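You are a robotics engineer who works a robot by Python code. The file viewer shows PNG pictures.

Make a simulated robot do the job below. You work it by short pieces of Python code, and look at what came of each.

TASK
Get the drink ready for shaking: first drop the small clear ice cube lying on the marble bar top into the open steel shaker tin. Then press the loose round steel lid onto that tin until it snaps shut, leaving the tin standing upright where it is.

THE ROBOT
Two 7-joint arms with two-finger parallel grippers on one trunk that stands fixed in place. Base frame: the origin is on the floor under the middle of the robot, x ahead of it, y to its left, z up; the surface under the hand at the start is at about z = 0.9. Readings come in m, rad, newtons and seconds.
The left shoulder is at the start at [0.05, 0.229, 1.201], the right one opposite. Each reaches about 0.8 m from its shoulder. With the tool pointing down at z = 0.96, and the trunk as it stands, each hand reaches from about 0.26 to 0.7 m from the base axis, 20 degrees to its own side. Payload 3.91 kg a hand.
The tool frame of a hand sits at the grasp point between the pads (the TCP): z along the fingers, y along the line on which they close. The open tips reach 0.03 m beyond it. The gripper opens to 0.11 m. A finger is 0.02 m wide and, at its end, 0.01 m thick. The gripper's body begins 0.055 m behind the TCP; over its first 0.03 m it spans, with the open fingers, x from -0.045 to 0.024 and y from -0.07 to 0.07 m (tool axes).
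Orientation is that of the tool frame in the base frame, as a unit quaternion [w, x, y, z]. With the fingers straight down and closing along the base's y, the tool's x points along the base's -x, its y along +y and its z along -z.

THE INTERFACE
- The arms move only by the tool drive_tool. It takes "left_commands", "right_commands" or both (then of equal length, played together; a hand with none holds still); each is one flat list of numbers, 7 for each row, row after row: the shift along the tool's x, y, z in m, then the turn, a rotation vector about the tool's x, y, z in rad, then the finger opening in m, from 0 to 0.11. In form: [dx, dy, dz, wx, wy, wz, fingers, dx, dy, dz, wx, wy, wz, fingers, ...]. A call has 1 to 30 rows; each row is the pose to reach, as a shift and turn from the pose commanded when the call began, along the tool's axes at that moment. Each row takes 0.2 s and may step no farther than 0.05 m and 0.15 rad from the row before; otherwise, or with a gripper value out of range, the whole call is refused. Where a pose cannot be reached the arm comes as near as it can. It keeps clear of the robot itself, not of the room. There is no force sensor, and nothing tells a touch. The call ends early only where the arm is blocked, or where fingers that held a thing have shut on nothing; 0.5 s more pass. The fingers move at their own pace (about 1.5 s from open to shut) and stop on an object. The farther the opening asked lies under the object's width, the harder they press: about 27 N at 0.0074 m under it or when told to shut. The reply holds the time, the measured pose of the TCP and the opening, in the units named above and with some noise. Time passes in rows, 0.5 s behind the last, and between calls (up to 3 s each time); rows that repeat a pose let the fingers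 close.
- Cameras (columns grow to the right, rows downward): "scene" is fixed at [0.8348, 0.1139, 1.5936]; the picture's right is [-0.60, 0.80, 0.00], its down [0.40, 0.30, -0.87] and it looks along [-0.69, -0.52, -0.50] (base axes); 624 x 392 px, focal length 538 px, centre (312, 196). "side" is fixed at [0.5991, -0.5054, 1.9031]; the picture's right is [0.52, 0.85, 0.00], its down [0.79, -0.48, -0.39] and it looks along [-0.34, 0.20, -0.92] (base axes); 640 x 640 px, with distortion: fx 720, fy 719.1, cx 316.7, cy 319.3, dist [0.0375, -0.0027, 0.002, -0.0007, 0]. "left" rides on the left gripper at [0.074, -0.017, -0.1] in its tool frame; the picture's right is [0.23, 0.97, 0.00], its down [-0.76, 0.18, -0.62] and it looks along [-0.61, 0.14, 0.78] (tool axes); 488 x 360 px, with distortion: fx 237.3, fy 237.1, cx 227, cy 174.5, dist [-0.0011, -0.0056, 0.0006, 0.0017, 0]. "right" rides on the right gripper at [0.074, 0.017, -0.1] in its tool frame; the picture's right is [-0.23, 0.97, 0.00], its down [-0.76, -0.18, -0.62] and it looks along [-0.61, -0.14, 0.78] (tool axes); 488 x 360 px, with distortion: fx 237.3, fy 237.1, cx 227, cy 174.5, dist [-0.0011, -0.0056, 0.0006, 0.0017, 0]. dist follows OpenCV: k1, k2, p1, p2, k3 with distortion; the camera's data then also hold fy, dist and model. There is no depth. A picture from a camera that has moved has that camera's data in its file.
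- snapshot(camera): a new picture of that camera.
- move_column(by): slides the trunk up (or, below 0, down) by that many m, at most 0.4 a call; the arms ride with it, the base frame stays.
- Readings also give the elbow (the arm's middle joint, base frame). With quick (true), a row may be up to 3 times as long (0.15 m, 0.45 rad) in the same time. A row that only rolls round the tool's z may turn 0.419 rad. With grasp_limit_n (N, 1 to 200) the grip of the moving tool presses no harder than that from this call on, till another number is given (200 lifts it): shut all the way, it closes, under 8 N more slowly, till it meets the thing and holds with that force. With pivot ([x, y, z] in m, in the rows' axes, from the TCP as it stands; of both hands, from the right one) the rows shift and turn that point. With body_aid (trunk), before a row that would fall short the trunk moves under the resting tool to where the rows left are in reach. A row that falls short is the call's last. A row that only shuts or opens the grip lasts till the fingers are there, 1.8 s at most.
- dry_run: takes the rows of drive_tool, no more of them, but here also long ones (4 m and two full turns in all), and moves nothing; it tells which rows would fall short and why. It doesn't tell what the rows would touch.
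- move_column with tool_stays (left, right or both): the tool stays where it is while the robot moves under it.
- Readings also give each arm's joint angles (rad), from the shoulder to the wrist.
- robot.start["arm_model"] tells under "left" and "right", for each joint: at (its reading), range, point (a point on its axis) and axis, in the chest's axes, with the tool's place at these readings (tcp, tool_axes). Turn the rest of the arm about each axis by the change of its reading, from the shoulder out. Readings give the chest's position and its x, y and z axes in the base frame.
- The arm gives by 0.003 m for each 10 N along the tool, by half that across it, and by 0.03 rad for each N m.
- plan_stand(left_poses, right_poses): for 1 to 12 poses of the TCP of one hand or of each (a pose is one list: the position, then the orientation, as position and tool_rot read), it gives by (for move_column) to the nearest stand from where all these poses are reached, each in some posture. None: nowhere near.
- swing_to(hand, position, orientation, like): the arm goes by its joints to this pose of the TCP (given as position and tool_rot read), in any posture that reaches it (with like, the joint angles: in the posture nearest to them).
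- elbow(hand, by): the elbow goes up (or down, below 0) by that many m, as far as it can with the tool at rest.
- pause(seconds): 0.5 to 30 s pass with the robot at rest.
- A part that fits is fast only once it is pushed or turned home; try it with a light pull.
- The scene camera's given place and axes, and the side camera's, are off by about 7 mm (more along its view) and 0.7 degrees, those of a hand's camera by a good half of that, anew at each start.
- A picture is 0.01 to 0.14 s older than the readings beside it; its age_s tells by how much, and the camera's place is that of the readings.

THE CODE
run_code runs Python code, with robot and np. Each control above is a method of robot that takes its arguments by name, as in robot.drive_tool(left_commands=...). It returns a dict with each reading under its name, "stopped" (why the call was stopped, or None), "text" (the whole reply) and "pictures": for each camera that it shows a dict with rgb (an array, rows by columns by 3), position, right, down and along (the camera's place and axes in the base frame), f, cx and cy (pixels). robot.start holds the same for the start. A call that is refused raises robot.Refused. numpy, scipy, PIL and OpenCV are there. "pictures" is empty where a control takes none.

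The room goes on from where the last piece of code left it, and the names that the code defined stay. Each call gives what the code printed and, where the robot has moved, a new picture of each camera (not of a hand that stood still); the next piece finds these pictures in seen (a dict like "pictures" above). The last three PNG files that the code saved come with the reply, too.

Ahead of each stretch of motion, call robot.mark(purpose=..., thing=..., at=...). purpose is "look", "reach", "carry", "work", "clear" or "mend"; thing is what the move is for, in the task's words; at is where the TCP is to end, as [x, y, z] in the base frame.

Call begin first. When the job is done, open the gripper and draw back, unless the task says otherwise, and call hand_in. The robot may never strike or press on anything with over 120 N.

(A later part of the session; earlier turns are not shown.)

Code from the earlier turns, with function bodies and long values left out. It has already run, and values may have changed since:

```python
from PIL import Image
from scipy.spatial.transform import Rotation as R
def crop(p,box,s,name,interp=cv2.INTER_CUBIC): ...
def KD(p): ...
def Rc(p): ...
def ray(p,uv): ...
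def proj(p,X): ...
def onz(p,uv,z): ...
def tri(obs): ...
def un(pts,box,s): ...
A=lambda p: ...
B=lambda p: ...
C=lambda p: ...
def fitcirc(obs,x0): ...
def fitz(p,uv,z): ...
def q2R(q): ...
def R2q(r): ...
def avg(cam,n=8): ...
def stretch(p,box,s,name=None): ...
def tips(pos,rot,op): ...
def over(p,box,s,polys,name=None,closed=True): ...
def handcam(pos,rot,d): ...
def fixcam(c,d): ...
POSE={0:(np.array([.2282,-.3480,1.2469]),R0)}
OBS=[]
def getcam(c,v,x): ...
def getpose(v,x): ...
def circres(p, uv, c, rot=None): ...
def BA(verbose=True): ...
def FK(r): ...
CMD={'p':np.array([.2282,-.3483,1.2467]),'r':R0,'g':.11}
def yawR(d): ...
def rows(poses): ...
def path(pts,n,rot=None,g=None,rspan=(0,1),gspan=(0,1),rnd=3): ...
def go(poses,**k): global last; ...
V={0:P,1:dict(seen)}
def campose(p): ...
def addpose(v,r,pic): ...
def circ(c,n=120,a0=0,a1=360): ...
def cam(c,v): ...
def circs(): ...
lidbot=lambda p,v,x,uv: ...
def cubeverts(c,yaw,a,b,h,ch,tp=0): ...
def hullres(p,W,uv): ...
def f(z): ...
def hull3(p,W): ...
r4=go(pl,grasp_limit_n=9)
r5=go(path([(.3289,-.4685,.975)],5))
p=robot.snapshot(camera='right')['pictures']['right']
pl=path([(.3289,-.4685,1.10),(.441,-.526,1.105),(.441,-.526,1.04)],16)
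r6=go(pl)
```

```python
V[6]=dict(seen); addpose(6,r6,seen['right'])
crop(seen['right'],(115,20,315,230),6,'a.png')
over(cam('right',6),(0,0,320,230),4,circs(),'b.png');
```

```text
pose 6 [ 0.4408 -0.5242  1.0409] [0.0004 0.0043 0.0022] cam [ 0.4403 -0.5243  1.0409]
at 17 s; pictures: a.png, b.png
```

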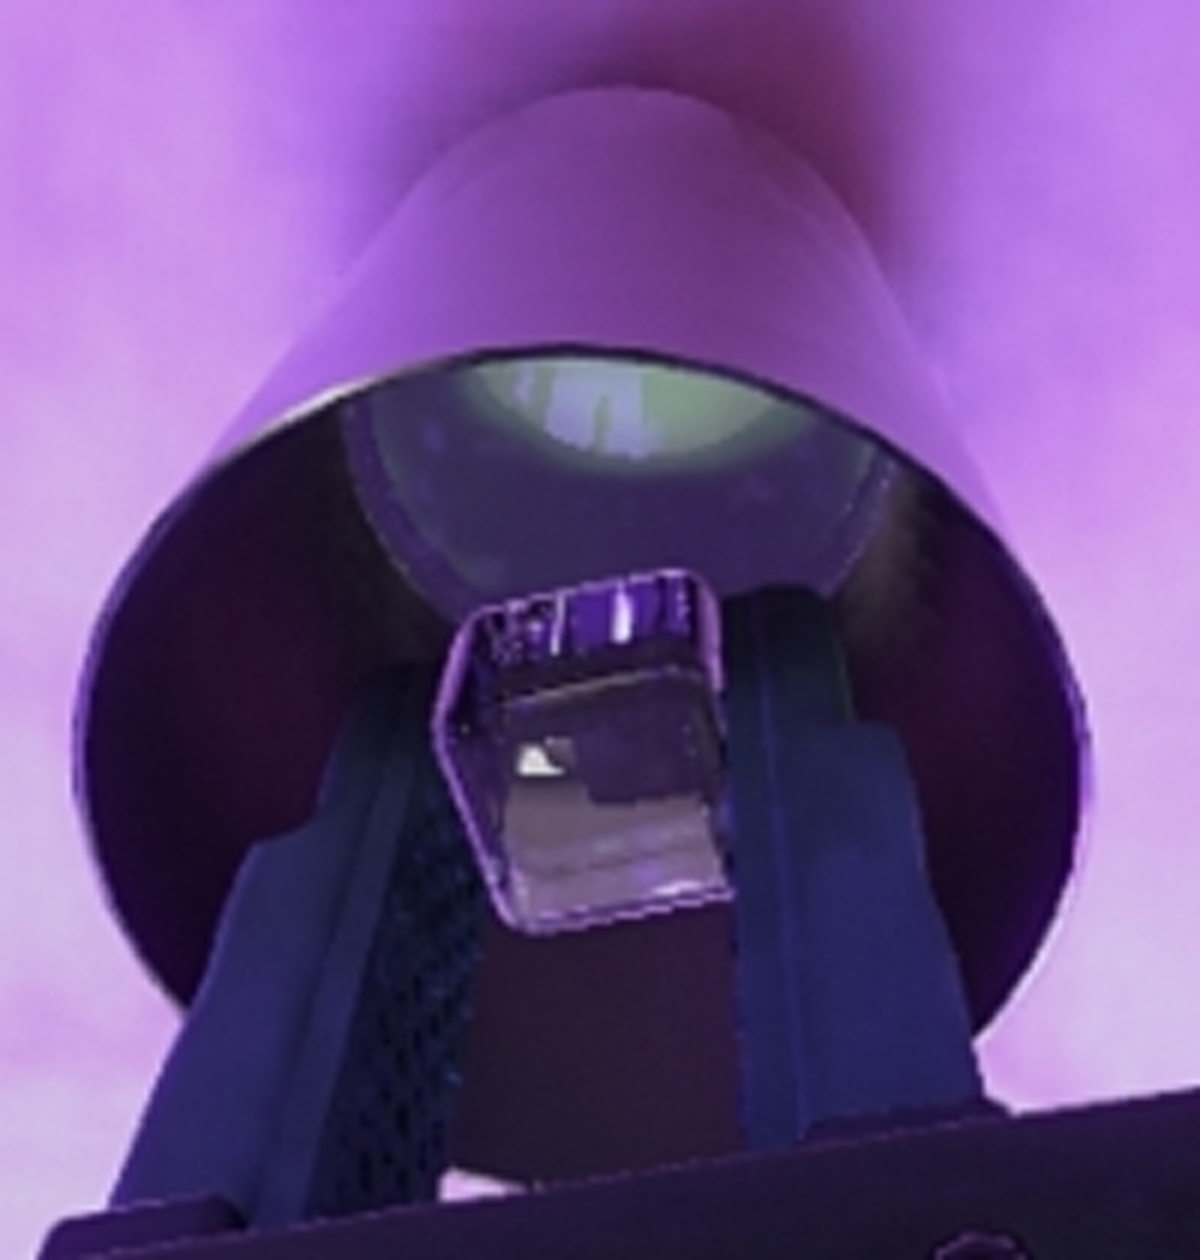

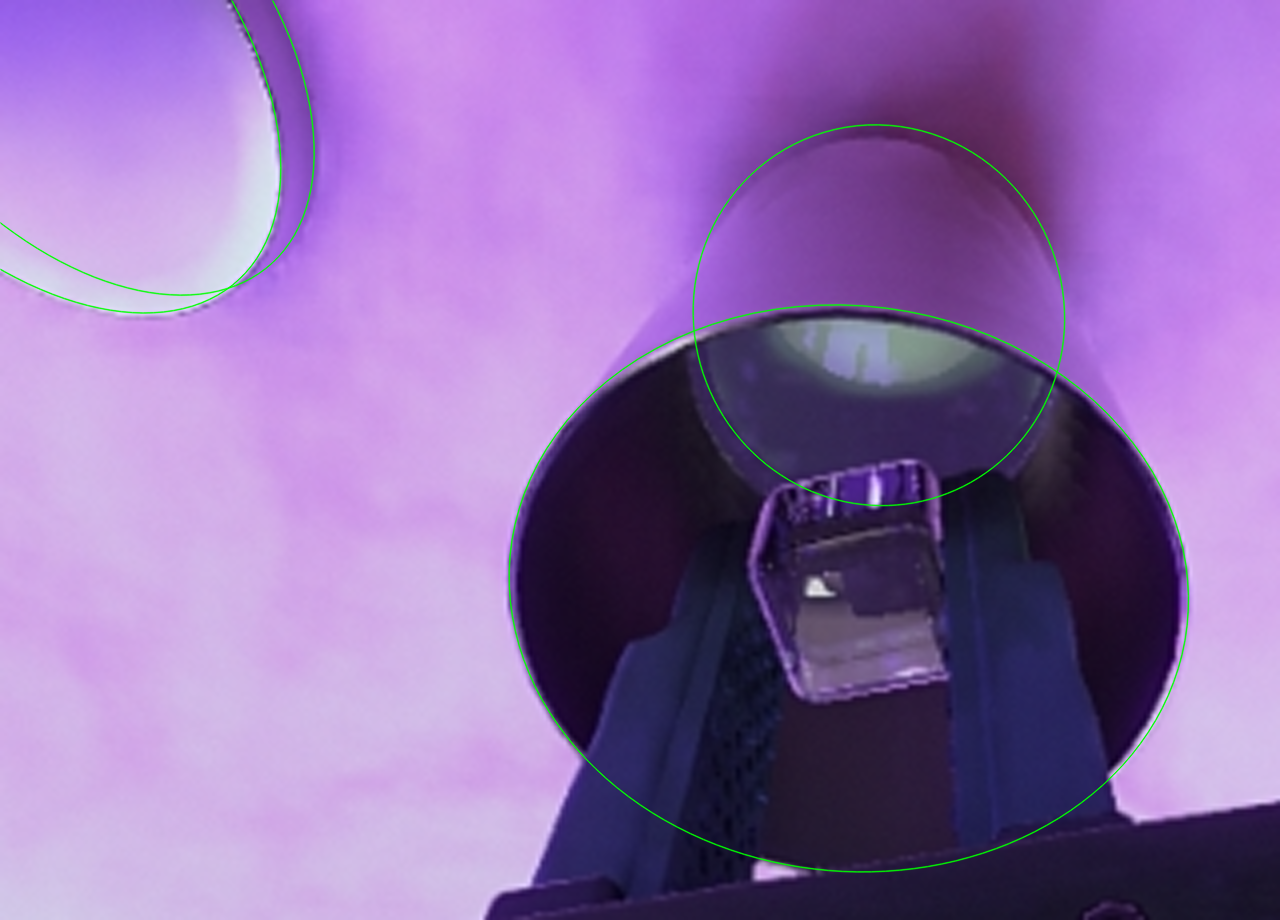

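```python
OBS.append(('right',6,'circ','rim',un([(71,760),(82,670),(120,578),(200,474),(290,410),(400,366),(500,345),(580,341),(700,357),(800,392),(900,450),(1000,538),(1060,635),(1092,760),(1085,860),(1048,960),(990,1038),(85,860),(125,945),(178,1012),(450,1172),(520,1186)],(115,20),6),.7))
OBS.append(('right',6,'circ','lid',un([(229,4),(262,70),(281,170),(268,243),(225,296),(150,318),(60,300)],(0,0),4),.8))
OBS=[o for o in OBS if not(isinstance(o[3],str) and o[3]=='base')]
X=BA()
for z in (.91,.92,.93,.94): print(z,fitz(cam('right',6),un([(342,410),(355,490),(400,575),(440,620),(895,480),(870,550),(835,590)],(115,20),6),z))
robot.mark(purpose='carry',thing='small clear ice cube',at=[.4415,-.527,1.015])
pl=path([(.4415,-.527,1.015)],3); pl.append((pl[-1][0],pl[-1][1],.037))
r7=go(pl)
```

```text
hc [-0.0032  0.0064  0.0017  0.0016 -0.0023 -0.004 ] +- [0.0004 0.0004 0.0005 0.0023 0.0026 0.0025]
scene [ 0.0031  0.0024  0.0042 -0.0011 -0.0005  0.0047] +- [0.004  0.0033 0.0029 0.0028 0.0035 0.0042]
side [-0.0041  0.004  -0.0001 -0.0116 -0.0054  0.0001] +- [0.0034 0.0033 0.0025 0.0034 0.0036 0.0032]
rim [ 0.4412 -0.5262  1.0341  0.0454] +- [0.0006 0.0007 0.0009 0.0002]
lid [ 0.2832 -0.6077  0.9147  0.0468] +- [0.0006 0.0009 0.0011 0.0002]
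tz [0.9] +- [0.0013]
cube [ 0.3311 -0.4833  0.9238] +- [0.001  0.0012 0.0028]
v0 [ 0.0002 -0.0006 -0.0001 -0.0002 -0.0002 -0.0004] +- 
v1 [ 0.0001 -0.     -0.0001 -0.0002  0.0002  0.0004] +- 
v2 [-0.0001  0.0002  0.0001 -0.0004  0.0004 -0.0002] +- 
v3 [ 0.      0.0001  0.      0.0002  0.     -0.    ] +- 
v4 [-0. -0. -0. -0.  0. -0.] +- 
v5 [-0. -0.  0. -0. -0.  0.] +- 
v6 [-0.0002  0.0002  0.0001  0.0002  0.     -0.0004] +- 
[('scene', 0, 'rim', 0.4), ('scene', 0, 'lid', 0.22), ('side', 0, 'rim', 0.39), ('side', 0, 'lid', 0.31), ('right', 0, 'rim', 0.29), ('right', 0, 'lid', 0.39), ('right', 0, 'tool', 0.55), ('scene', 0, 'tool', 0.2), ('side', 0, 'tool', 0.29), ('side', 0, 'cube', 0.38), ('right', 0, 'cube', 0.66), ('right', 1, 'tool', 0.53), ('scene', 1, 'tool', 0.45), ('right', 1, 'lid', 0.2), ('right', 1, 'f', 0.42), ('right', 1, 'cube', 0.61), ('right', 2, 'lid', 0.22), ('right', 2, 'f', 0.54), ('right', 3, 'lid', 0.27), ('right', 3, 'f', 0.64), ('right', 6, 'rim', 0.25), ('right', 6, 'lid', 0.21)]
0.91 (array([ 0.4449, -0.5308,  0.0451]), np.float64(0.00032009039291874824))
0.92 (array([ 0.4426, -0.528 ,  0.0432]), np.float64(0.00030614200813350133))
0.93 (array([ 0.4403, -0.5253,  0.0412]), np.float64(0.0002921936233482415))
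0.94 (array([ 0.4381, -0.5225,  0.0392]), np.float64(0.0002782452385629727))
stopped None t 18.2 
 cmd [ 0.4415 -0.527   1.015 ] read [0.442, -0.526, 1.0154] fk [ 0.4417 -0.5271  1.0163] open 0.0365 
 roterr [0.0011 0.0038 0.0031] [0.0019 0.0039 0.0026] q [-0.712, 2.025, 0.333, 1.396, -1.136, 1.237, -2.611] chest [-0.0005, -0.001, 1.2027] elbow [0.1569, -0.5049, 1.2997]
at 18 s; pictures: scene, right, side
```

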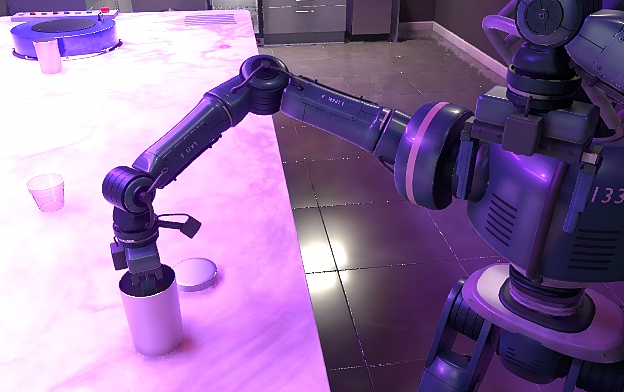

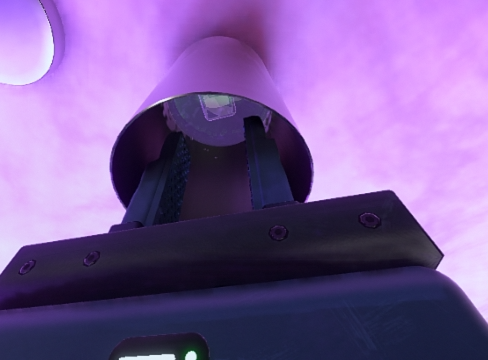

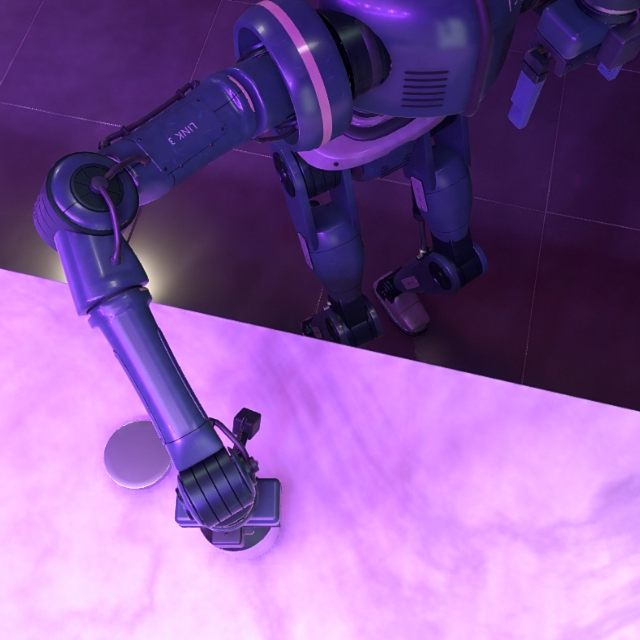

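```python
V[7]=dict(seen); addpose(7,r7,seen['right'])
CMD['r']=R.from_rotvec([.0008,.0038,.002])*CMD['r']; CMD['p']=CMD['p']+[0,.0005,.001]
RT=yawR(-31.5)
pl=path([(.4415,-.5265,1.105),(.2832,-.6075,1.105),(.2832,-.6075,.972)],15,RT,.11,gspan=(.36,.66))
for p,r,g in pl:
    T=tips(p,r,g+.012); print(p,round(g,3),'tip z',round(p[2]-.03,3),'tip radii',np.round([f(np.linalg.norm(T[:,:2]-X['rim'][:2],axis=1)) for f in (min,max)],3))
robot.mark(purpose='reach',thing='loose round steel lid',at=[.2832,-.6075,.972])
r8=go(pl)
```

```text
pose 7 [ 0.4416 -0.5269  1.0159] [0.0009 0.0042 0.0022] cam [ 0.4412 -0.5275  1.0162]
[ 0.4415 -0.5265  1.0204] 0.037 tip z 0.99 tip radii [0.026 0.036]
[ 0.4415 -0.5265  1.033 ] 0.037 tip z 1.003 tip radii [0.026 0.036]
[ 0.4415 -0.5265  1.0523] 0.037 tip z 1.022 tip radii [0.026 0.036]
[ 0.4385 -0.528   1.0767] 0.037 tip z 1.047 tip radii [0.023 0.039]
[ 0.4191 -0.5379  1.0953] 0.037 tip z 1.065 tip radii [0.004 0.061]
[ 0.3913 -0.5522  1.1033] 0.047 tip z 1.073 tip radii [0.021 0.096]
[ 0.3609 -0.5677  1.105 ] 0.063 tip z 1.075 tip radii [0.047 0.137]
[ 0.3302 -0.5835  1.1015] 0.079 tip z 1.072 tip radii [0.075 0.179]
[ 0.3025 -0.5976  1.088 ] 0.095 tip z 1.058 tip radii [0.099 0.217]
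[ 0.286  -0.6061  1.0622] 0.11 tip z 1.032 tip radii [0.112 0.242]
[ 0.2832 -0.6075  1.0332] 0.11 tip z 1.003 tip radii [0.115 0.245]
[ 0.2832 -0.6075  1.0083] 0.11 tip z 0.978 tip radii [0.115 0.245]
[ 0.2832 -0.6075  0.989 ] 0.11 tip z 0.959 tip radii [0.115 0.245]
[ 0.2832 -0.6075  0.9764] 0.11 tip z 0.946 tip radii [0.115 0.245]
[ 0.2832 -0.6075  0.972 ] 0.11 tip z 0.942 tip radii [0.115 0.245]
stopped None t 21.8 
 cmd [ 0.2832 -0.6075  0.972 ] read [0.2847, -0.6079, 0.9707] fk [ 0.2834 -0.6083  0.9704] open 0.1098 
 roterr [ 0.0019 -0.0005  0.0031] [ 0.0018 -0.0011 -0.0001] q [-0.721, 1.211, 0.885, 1.63, -1.831, 1.712, -2.812] chest [-0.0005, -0.0011, 1.2026] elbow [-0.0036, -0.5251, 1.1236]
at 22 s; pictures: scene, right, side
```

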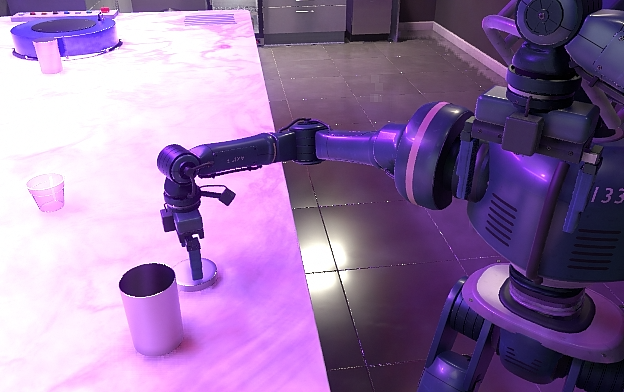

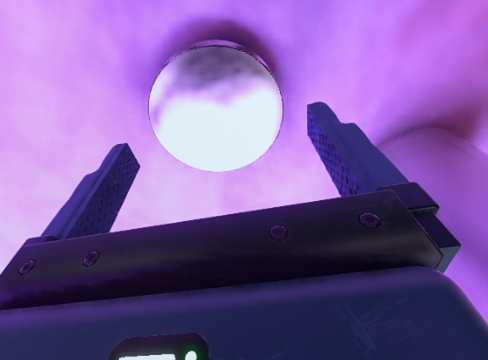

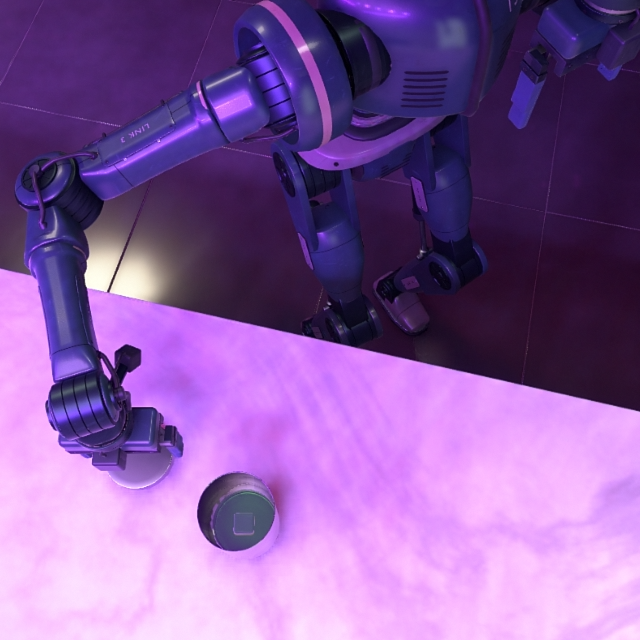

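```python
V[8]=dict(seen); addpose(8,r8,seen['right'])
crop(seen['right'],(135,25,300,185),7,'a.png')
over(cam('right',8),(135,25,300,185),6,circs(),'b.png')
crop(V[7]['right'],(100,80,325,220),6,'c.png')
for yw in (-31.5,-48):
    Rr=yawR(yw)
    print(robot.dry_run(right_commands=rows([((.2832,-.6075,.933),Rr,.11),((.2832,-.6075,1.1),Rr,.11),((.4412,-.5262,1.1),Rr,.11),((.4412,-.5262,1.03),Rr,.11)]))['text'])
```

```text
pose 8 [ 0.284  -0.6078  0.9708] [ 0.0018 -0.001   0.001 ] cam [ 0.2839 -0.6073  0.9712]
every row is in reach
every row is in reach
at 22 s; pictures: scene, side, a.png, b.png, c.png
```

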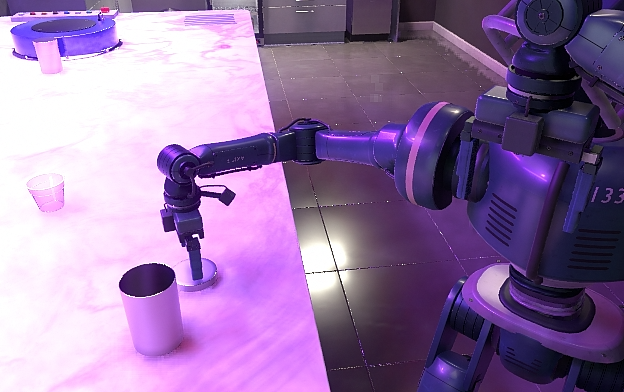

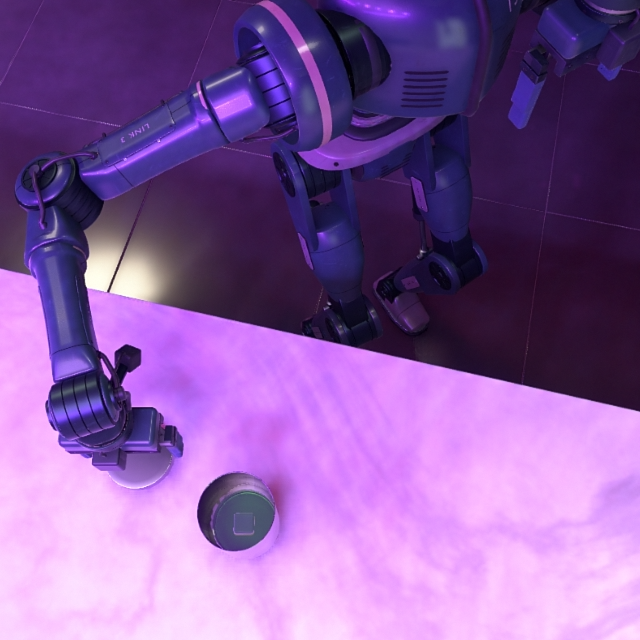

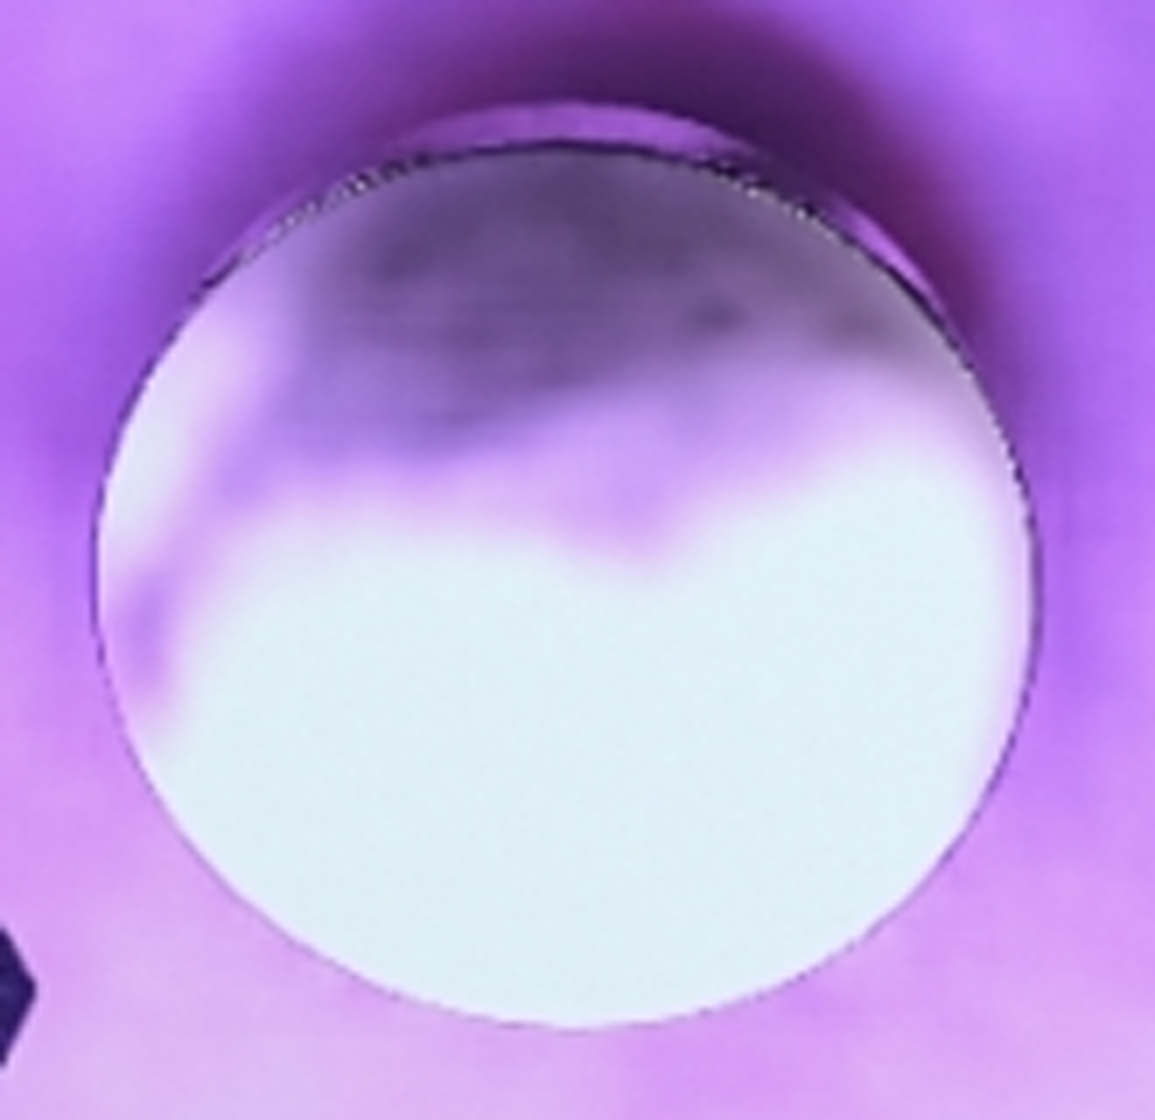

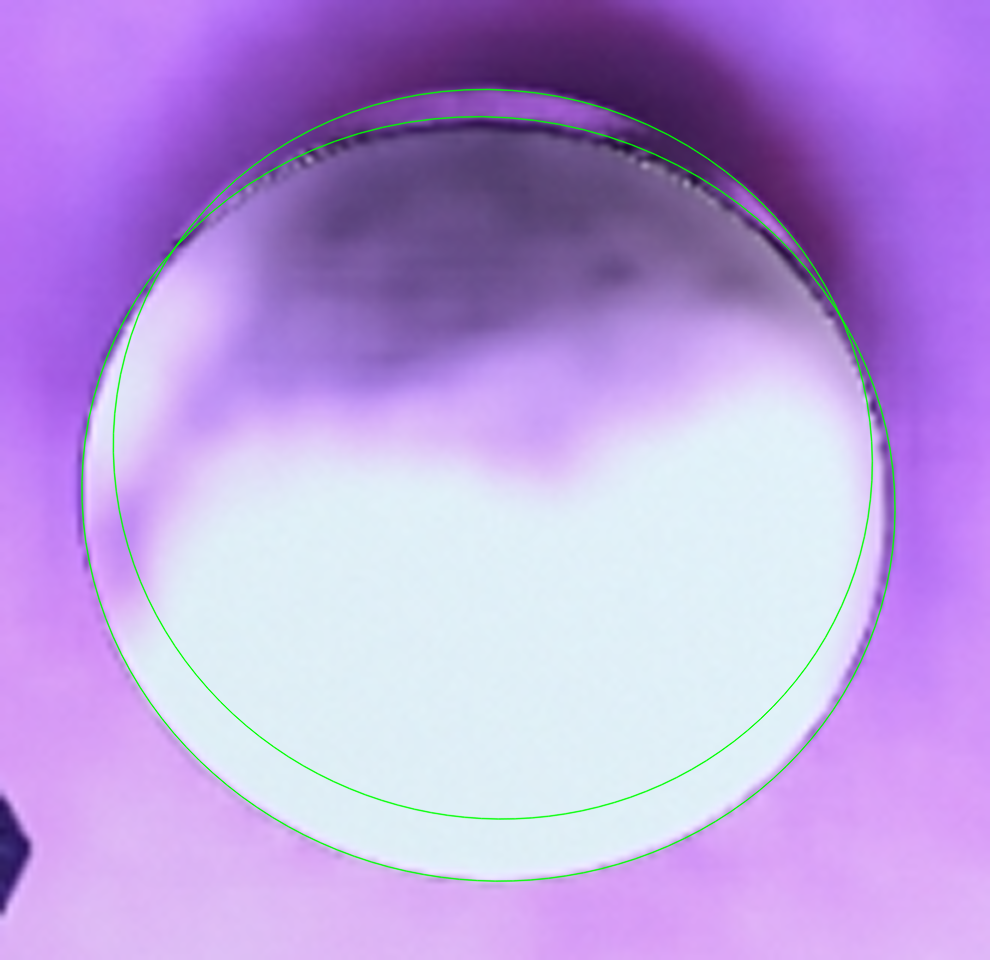

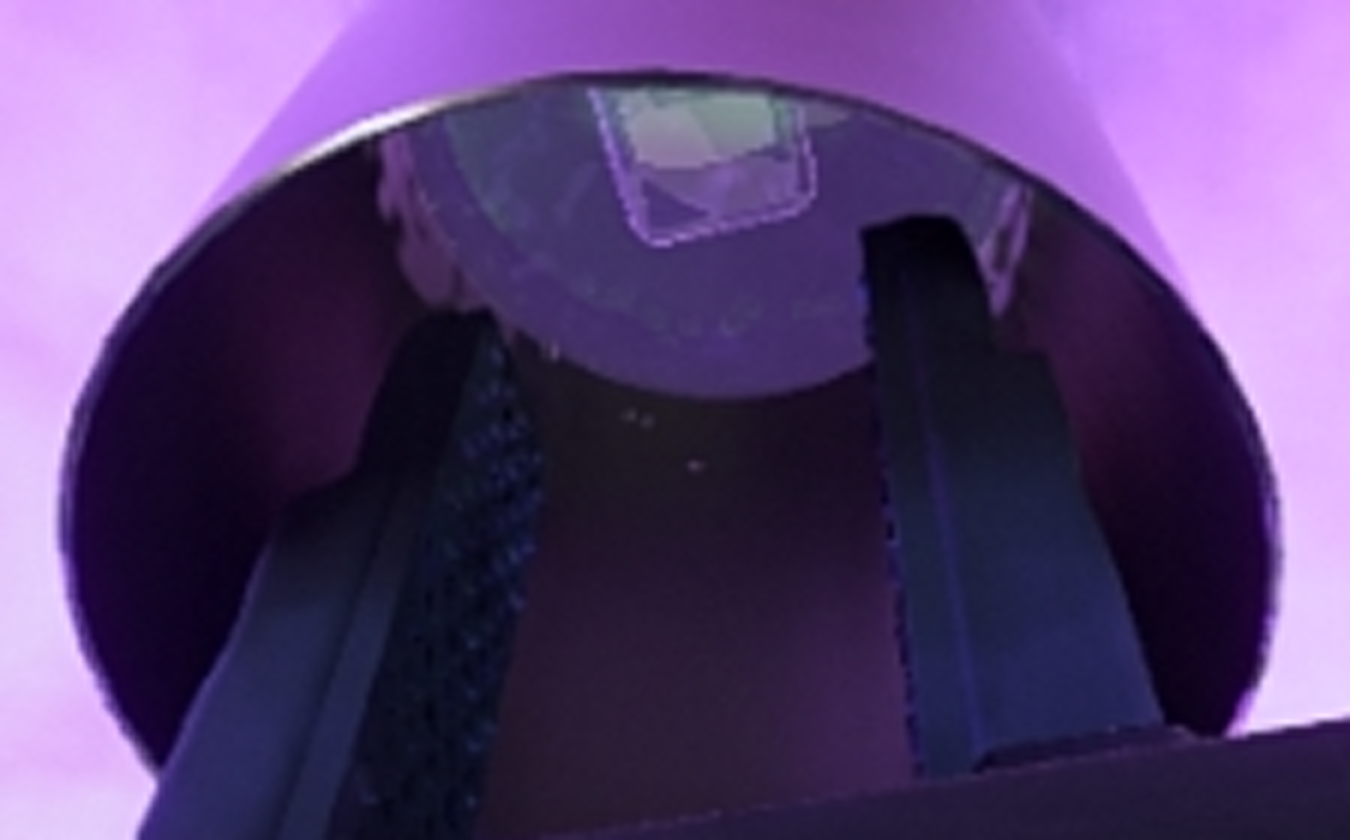

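```python
OBS.append(('right',8,'circ','lid',un([(91,570),(107,460),(150,362),(215,275),(300,208),(420,158),(560,140),(690,156),(810,208),(905,282),(975,380),(1022,480),(1041,600),(1022,725),(960,850),(860,945),(740,1005),(580,1030),(430,1008),(300,947),(190,850),(118,725)],(135,25),7),.7))
OBS.append(('right',8,'f',lidbot,un([(420,124),(490,104),(570,98),(650,106),(720,127),(890,228)],(135,25),7),.8))
OBS.append(('right',7,'circ','rim',un([(57,510),(72,405),(150,275),(270,172),(410,105),(560,73),(660,68),(780,79),(900,112),(1020,168),(1140,252),(1225,350),(1273,460),(1283,560),(1268,665),(1240,730),(68,600),(100,695),(150,772)],(100,80),6),.7))
X=BA(False); print(X['rim'],X['lid'],X['tz'],X['hc'],X['v7'],X['v8'])
RT=yawR(-45)
tgt=np.r_[X['lid'][:2],.9335]
robot.mark(purpose='reach',thing='loose round steel lid',at=[float(v) for v in tgt])
pl=path([tgt],5,RT); pl.append((pl[-1][0],pl[-1][1],0.0))
r9=go(pl,grasp_limit_n=200)
p=robot.snapshot(camera='right')['pictures']['right']; crop(p,(110,50,330,230),5,'a.png');
```

```text
[ 0.4413 -0.5263  1.034   0.0454] [ 0.2832 -0.6079  0.9148  0.0469] [0.8996] [-0.0031  0.0065  0.0017  0.0023 -0.0029 -0.0039] [-0.0002  0.      0.0004 -0.     -0.0002  0.    ] [ 0.0001  0.0001 -0.0003 -0.0003 -0.0002 -0.    ]
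stopped None t 24.1 
 cmd [ 0.2832 -0.6079  0.9335] read [0.2824, -0.6088, 0.9317] fk [ 0.2827 -0.6076  0.932 ] open 0.0965 
 roterr [ 0.0022 -0.0052 -0.0005] [ 0.0022 -0.005  -0.0003] q [-0.707, 1.187, 0.777, 1.611, -1.855, 1.609, -2.583] chest [-0.0005, -0.001, 1.2026] elbow [-0.0066, -0.5255, 1.1134]
at 24 s; pictures: scene, right, side, a.png
```

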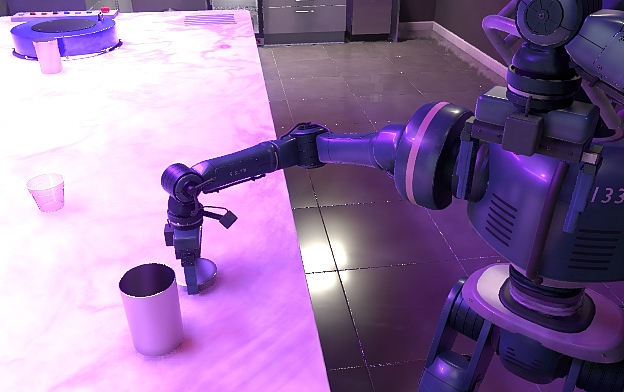

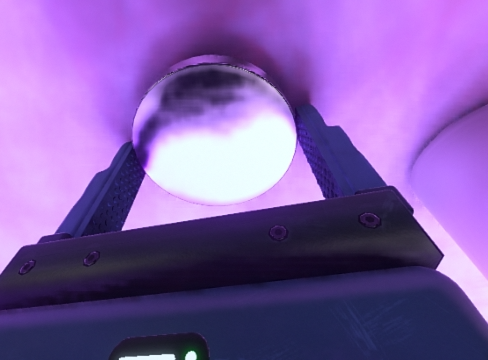

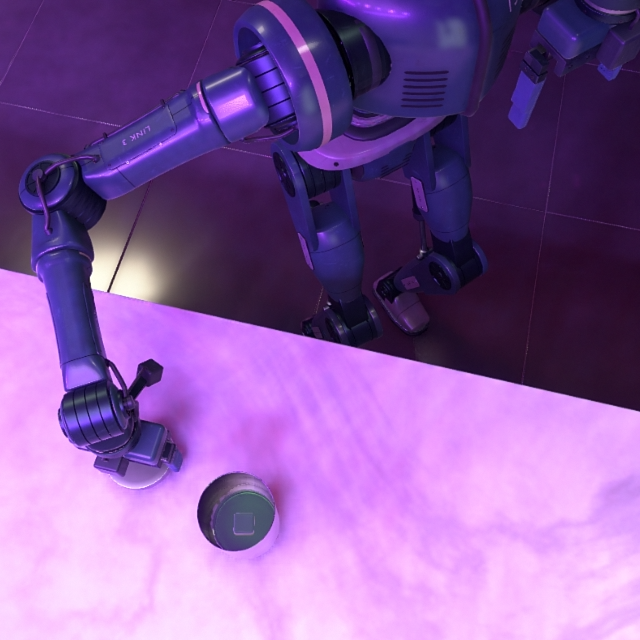

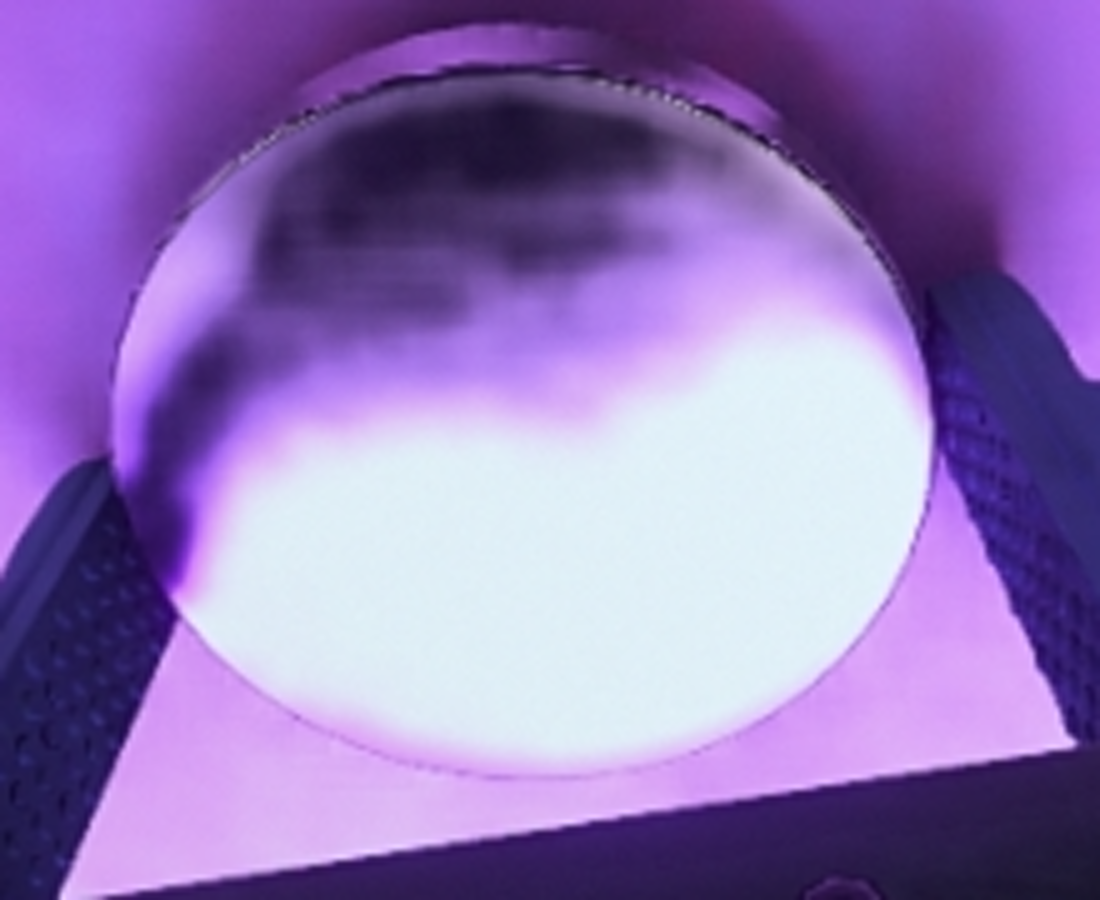

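```python
V[9]=dict(seen); addpose(9,r9,seen['right'])
uv9=un([(110,410),(128,305),(185,212),(280,133),(400,80),(520,63),(640,82),(750,128),(845,203),(910,300),(938,420),(922,535),(865,640),(770,720),(660,765),(540,779),(420,764),(310,724),(220,660),(160,585),(122,500)],(110,50),5)
print('lid now',fitz(cam('right',9),uv9,X['lid'][2]))
c9=fitz(cam('right',9),uv9,X['lid'][2])[0]
LT=POSE[9][1].inv().apply(np.r_[c9[:2],X['lid'][2]]-POSE[9][0]); LN=POSE[9][1].inv().apply([0,0,1.]); print('lid top in tool',LT,LN)
xy=X['rim'][:2]-RT.apply(LT)[:2]; print(xy)
robot.mark(purpose='carry',thing='loose round steel lid',at=[float(xy[0]),float(xy[1]),1.082])
pl=path([np.r_[CMD['p'][:2],1.112],np.r_[xy,1.115],np.r_[xy,1.082]],18)
for p,r,g in pl: print(p,'gap',round(np.linalg.norm(p[:2]-X['rim'][:2])-.094,3),'over',round(p[2]-.033-1.034,3))
r10=go(pl)
p=robot.snapshot(camera='right')['pictures']['right']; crop(p,(110,20,330,230),5,'a.png');
```

```text
pose 9 [ 0.2827 -0.608   0.9323] [ 0.0022 -0.0049 -0.0003] cam [ 0.2831 -0.6077  0.933 ]
lid now (array([ 0.283 , -0.6079,  0.0467]), np.float64(0.00021854688560632695))
lid top in tool [-0.0001  0.0002  0.0174] [-0.002  0.005 -1.   ]
[ 0.4411 -0.5264]
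[ 0.2832 -0.6079  0.9366] gap 0.084 over -0.13
[ 0.2832 -0.6079  0.9453] gap 0.084 over -0.122
[ 0.2832 -0.6079  0.9591] gap 0.084 over -0.108
[ 0.2832 -0.6079  0.9771] gap 0.084 over -0.09
[ 0.2832 -0.6079  0.9986] gap 0.084 over -0.068
[ 0.2832 -0.6079  1.023 ] gap 0.084 over -0.044
[ 0.2851 -0.6069  1.0494] gap 0.082 over -0.018
[ 0.2934 -0.6026  1.0756] gap 0.072 over 0.009
[ 0.3098 -0.5942  1.0971] gap 0.054 over 0.03
[ 0.3327 -0.5823  1.1093] gap 0.028 over 0.042
[ 0.3572 -0.5697  1.1134] gap 0.001 over 0.046
[ 0.3807 -0.5576  1.1136] gap -0.026 over 0.047
[ 0.4024 -0.5464  1.1128] gap -0.05 over 0.046
[ 0.4214 -0.5366  1.1105] gap -0.072 over 0.043
[ 0.4367 -0.5287  1.1053] gap -0.089 over 0.038
[ 0.4411 -0.5264  1.0938] gap -0.094 over 0.027
[ 0.4411 -0.5264  1.0851] gap -0.094 over 0.018
[ 0.4411 -0.5264  1.082 ] gap -0.094 over 0.015
stopped None t 28.1 
 cmd [ 0.4411 -0.5264  1.082 ] read [0.4398, -0.5264, 1.0803] fk [ 0.4409 -0.5266  1.0819] open 0.0965 
 roterr [ 0.0022 -0.0052 -0.0005] [ 0.0007 -0.0066  0.0007] q [-0.838, 1.878, 0.833, 1.384, -1.365, 1.574, -2.314] chest [-0.0005, -0.0011, 1.2027] elbow [0.138, -0.5205, 1.2639]
at 28 s; pictures: scene, right, side, a.png
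```

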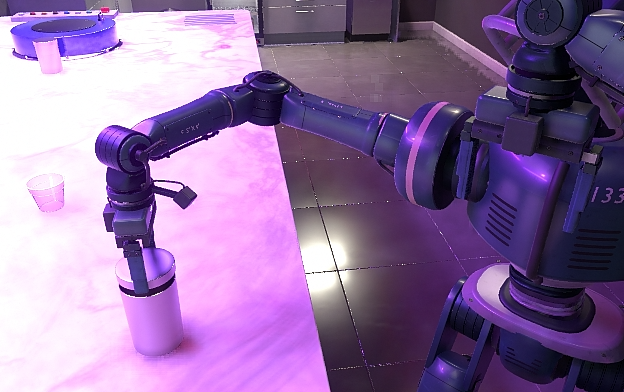

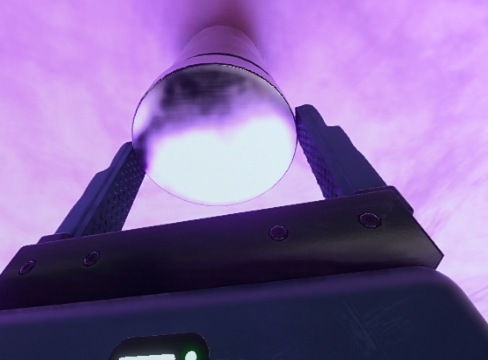

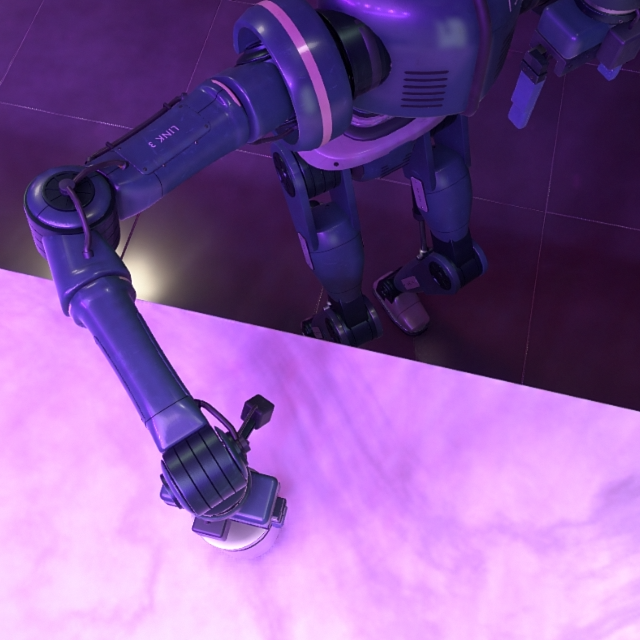

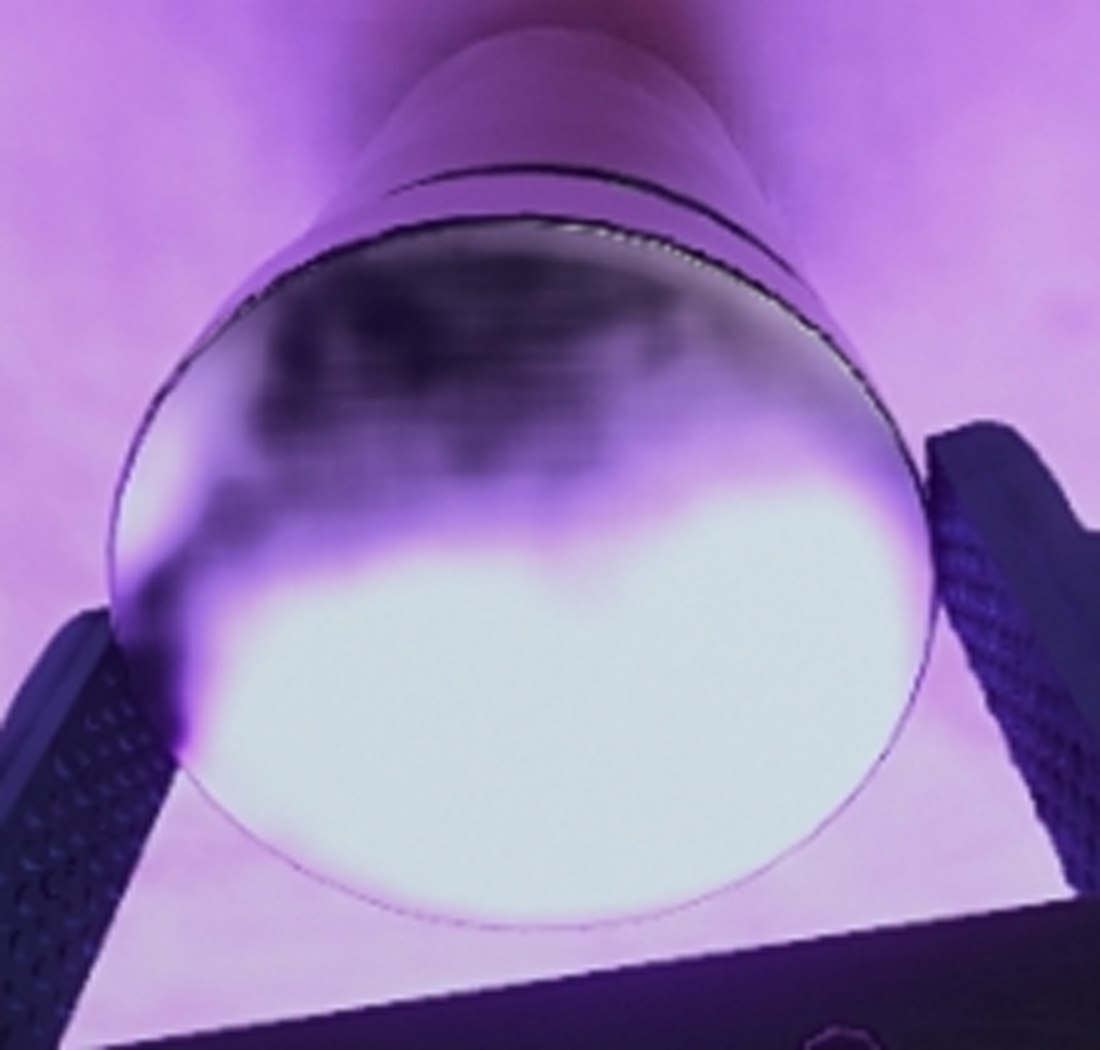

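```python
V[10]=dict(seen); addpose(10,r10,seen['right'])
def lidc(v,dz=0):
    pos,rot=POSE[v]; return np.r_[pos+rot.apply(LT)-[0,0,dz],X['lid'][3]]
print(lidc(10),X['rim'])
def show(v):
    cs=[circ(lidc(v)),circ(lidc(v,.015)),circ(X['rim'])]
    a=crop(V[v]['scene'],(105,235,190,310),9,'a.png'); b=over(cam('scene',v),(105,235,190,310),9,cs); Image.fromarray(np.hstack([a,b])).save('a.png')
    a=crop(V[v]['side'],(185,490,295,565),7,'b.png'); b=over(cam('side',v),(185,490,295,565),7,cs); Image.fromarray(np.hstack([a,b])).save('b.png')
    over(cam('right',v),(120,20,310,130),7,cs,'c.png')
show(10)
```

```text
pose 10 [ 0.4401 -0.5267  1.0815] [ 0.0015 -0.0053 -0.0006] cam [ 0.4396 -0.5271  1.0825]
[ 0.4404 -0.5266  1.0641  0.0469] [ 0.4413 -0.5263  1.034   0.0454]
at 28 s; pictures: a.png, b.png, c.png
```

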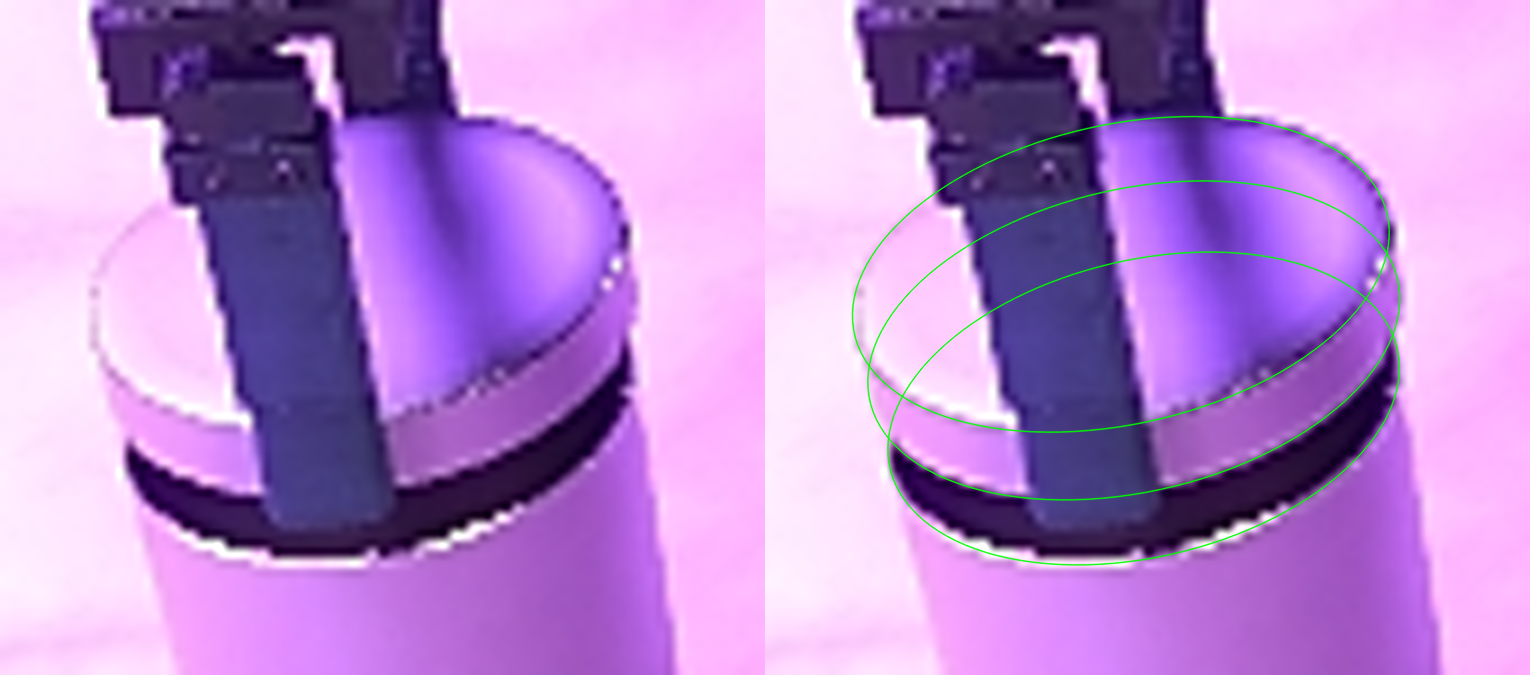

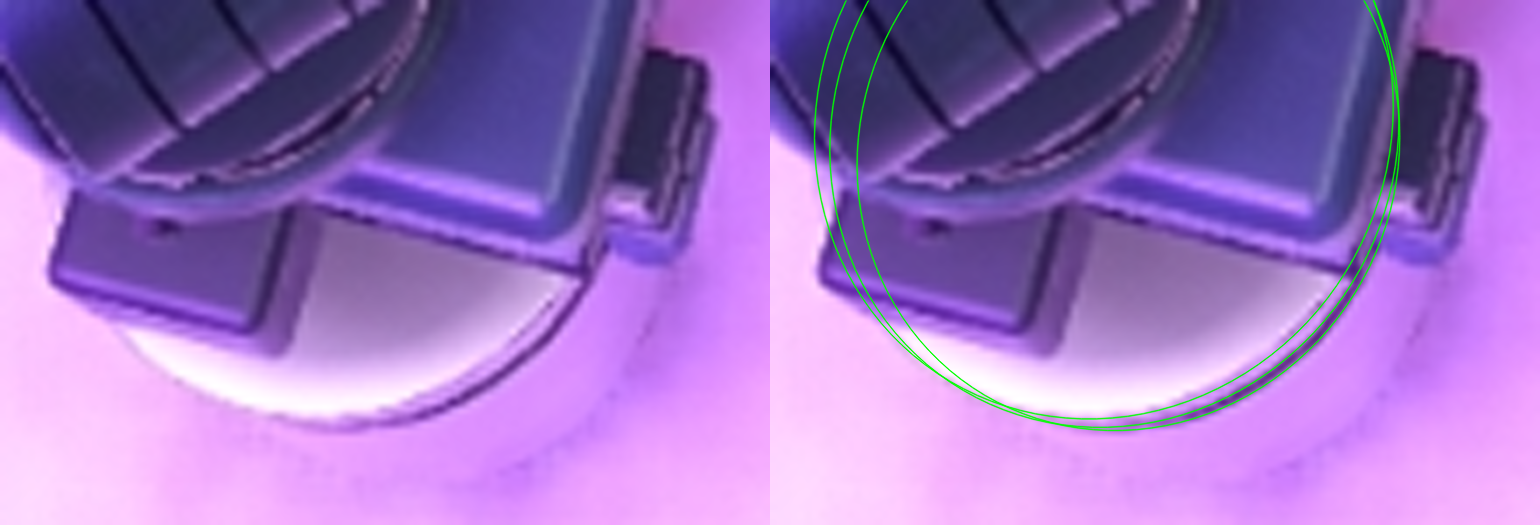

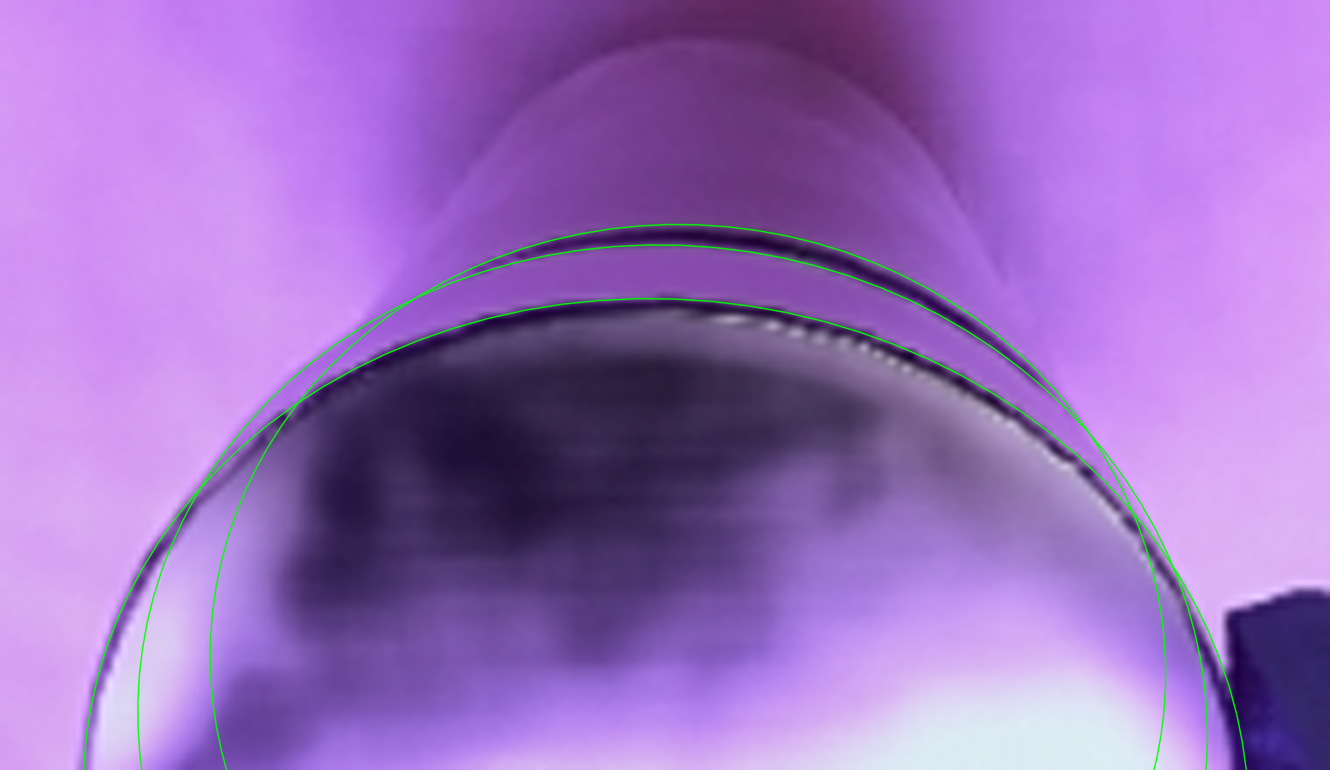

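```python
xy=CMD['p'][:2]+[.0009,0.0]
robot.mark(purpose='work',thing='loose round steel lid',at=[float(xy[0]),float(xy[1]),1.059])
r11=go(path([np.r_[xy,1.075],np.r_[xy,1.059]],7))
V[11]={c:robot.snapshot(camera=c)['pictures'][c] for c in ('scene','side','right')}
addpose(11,r11,V[11]['right']); print(lidc(11)); show(11)
```

```text
stopped None t 29.8 
 cmd [ 0.442  -0.5264  1.059 ] read [0.4412, -0.5266, 1.0577] fk [ 0.4416 -0.5264  1.0591] open 0.0965 
 roterr [ 0.0022 -0.0052 -0.0005] [ 0.0015 -0.0053  0.0001] q [-0.874, 1.873, 0.81, 1.395, -1.365, 1.515, -2.311] chest [-0.0005, -0.001, 1.2027] elbow [0.1383, -0.5222, 1.2585]
pose 11 [ 0.4416 -0.5264  1.059 ] [ 0.0011 -0.005  -0.0005] cam [ 0.442  -0.5263  1.0602]
[ 0.4419 -0.5263  1.0416  0.0469]
at 30 s; pictures: scene, right, side, a.png, b.png, c.png
```

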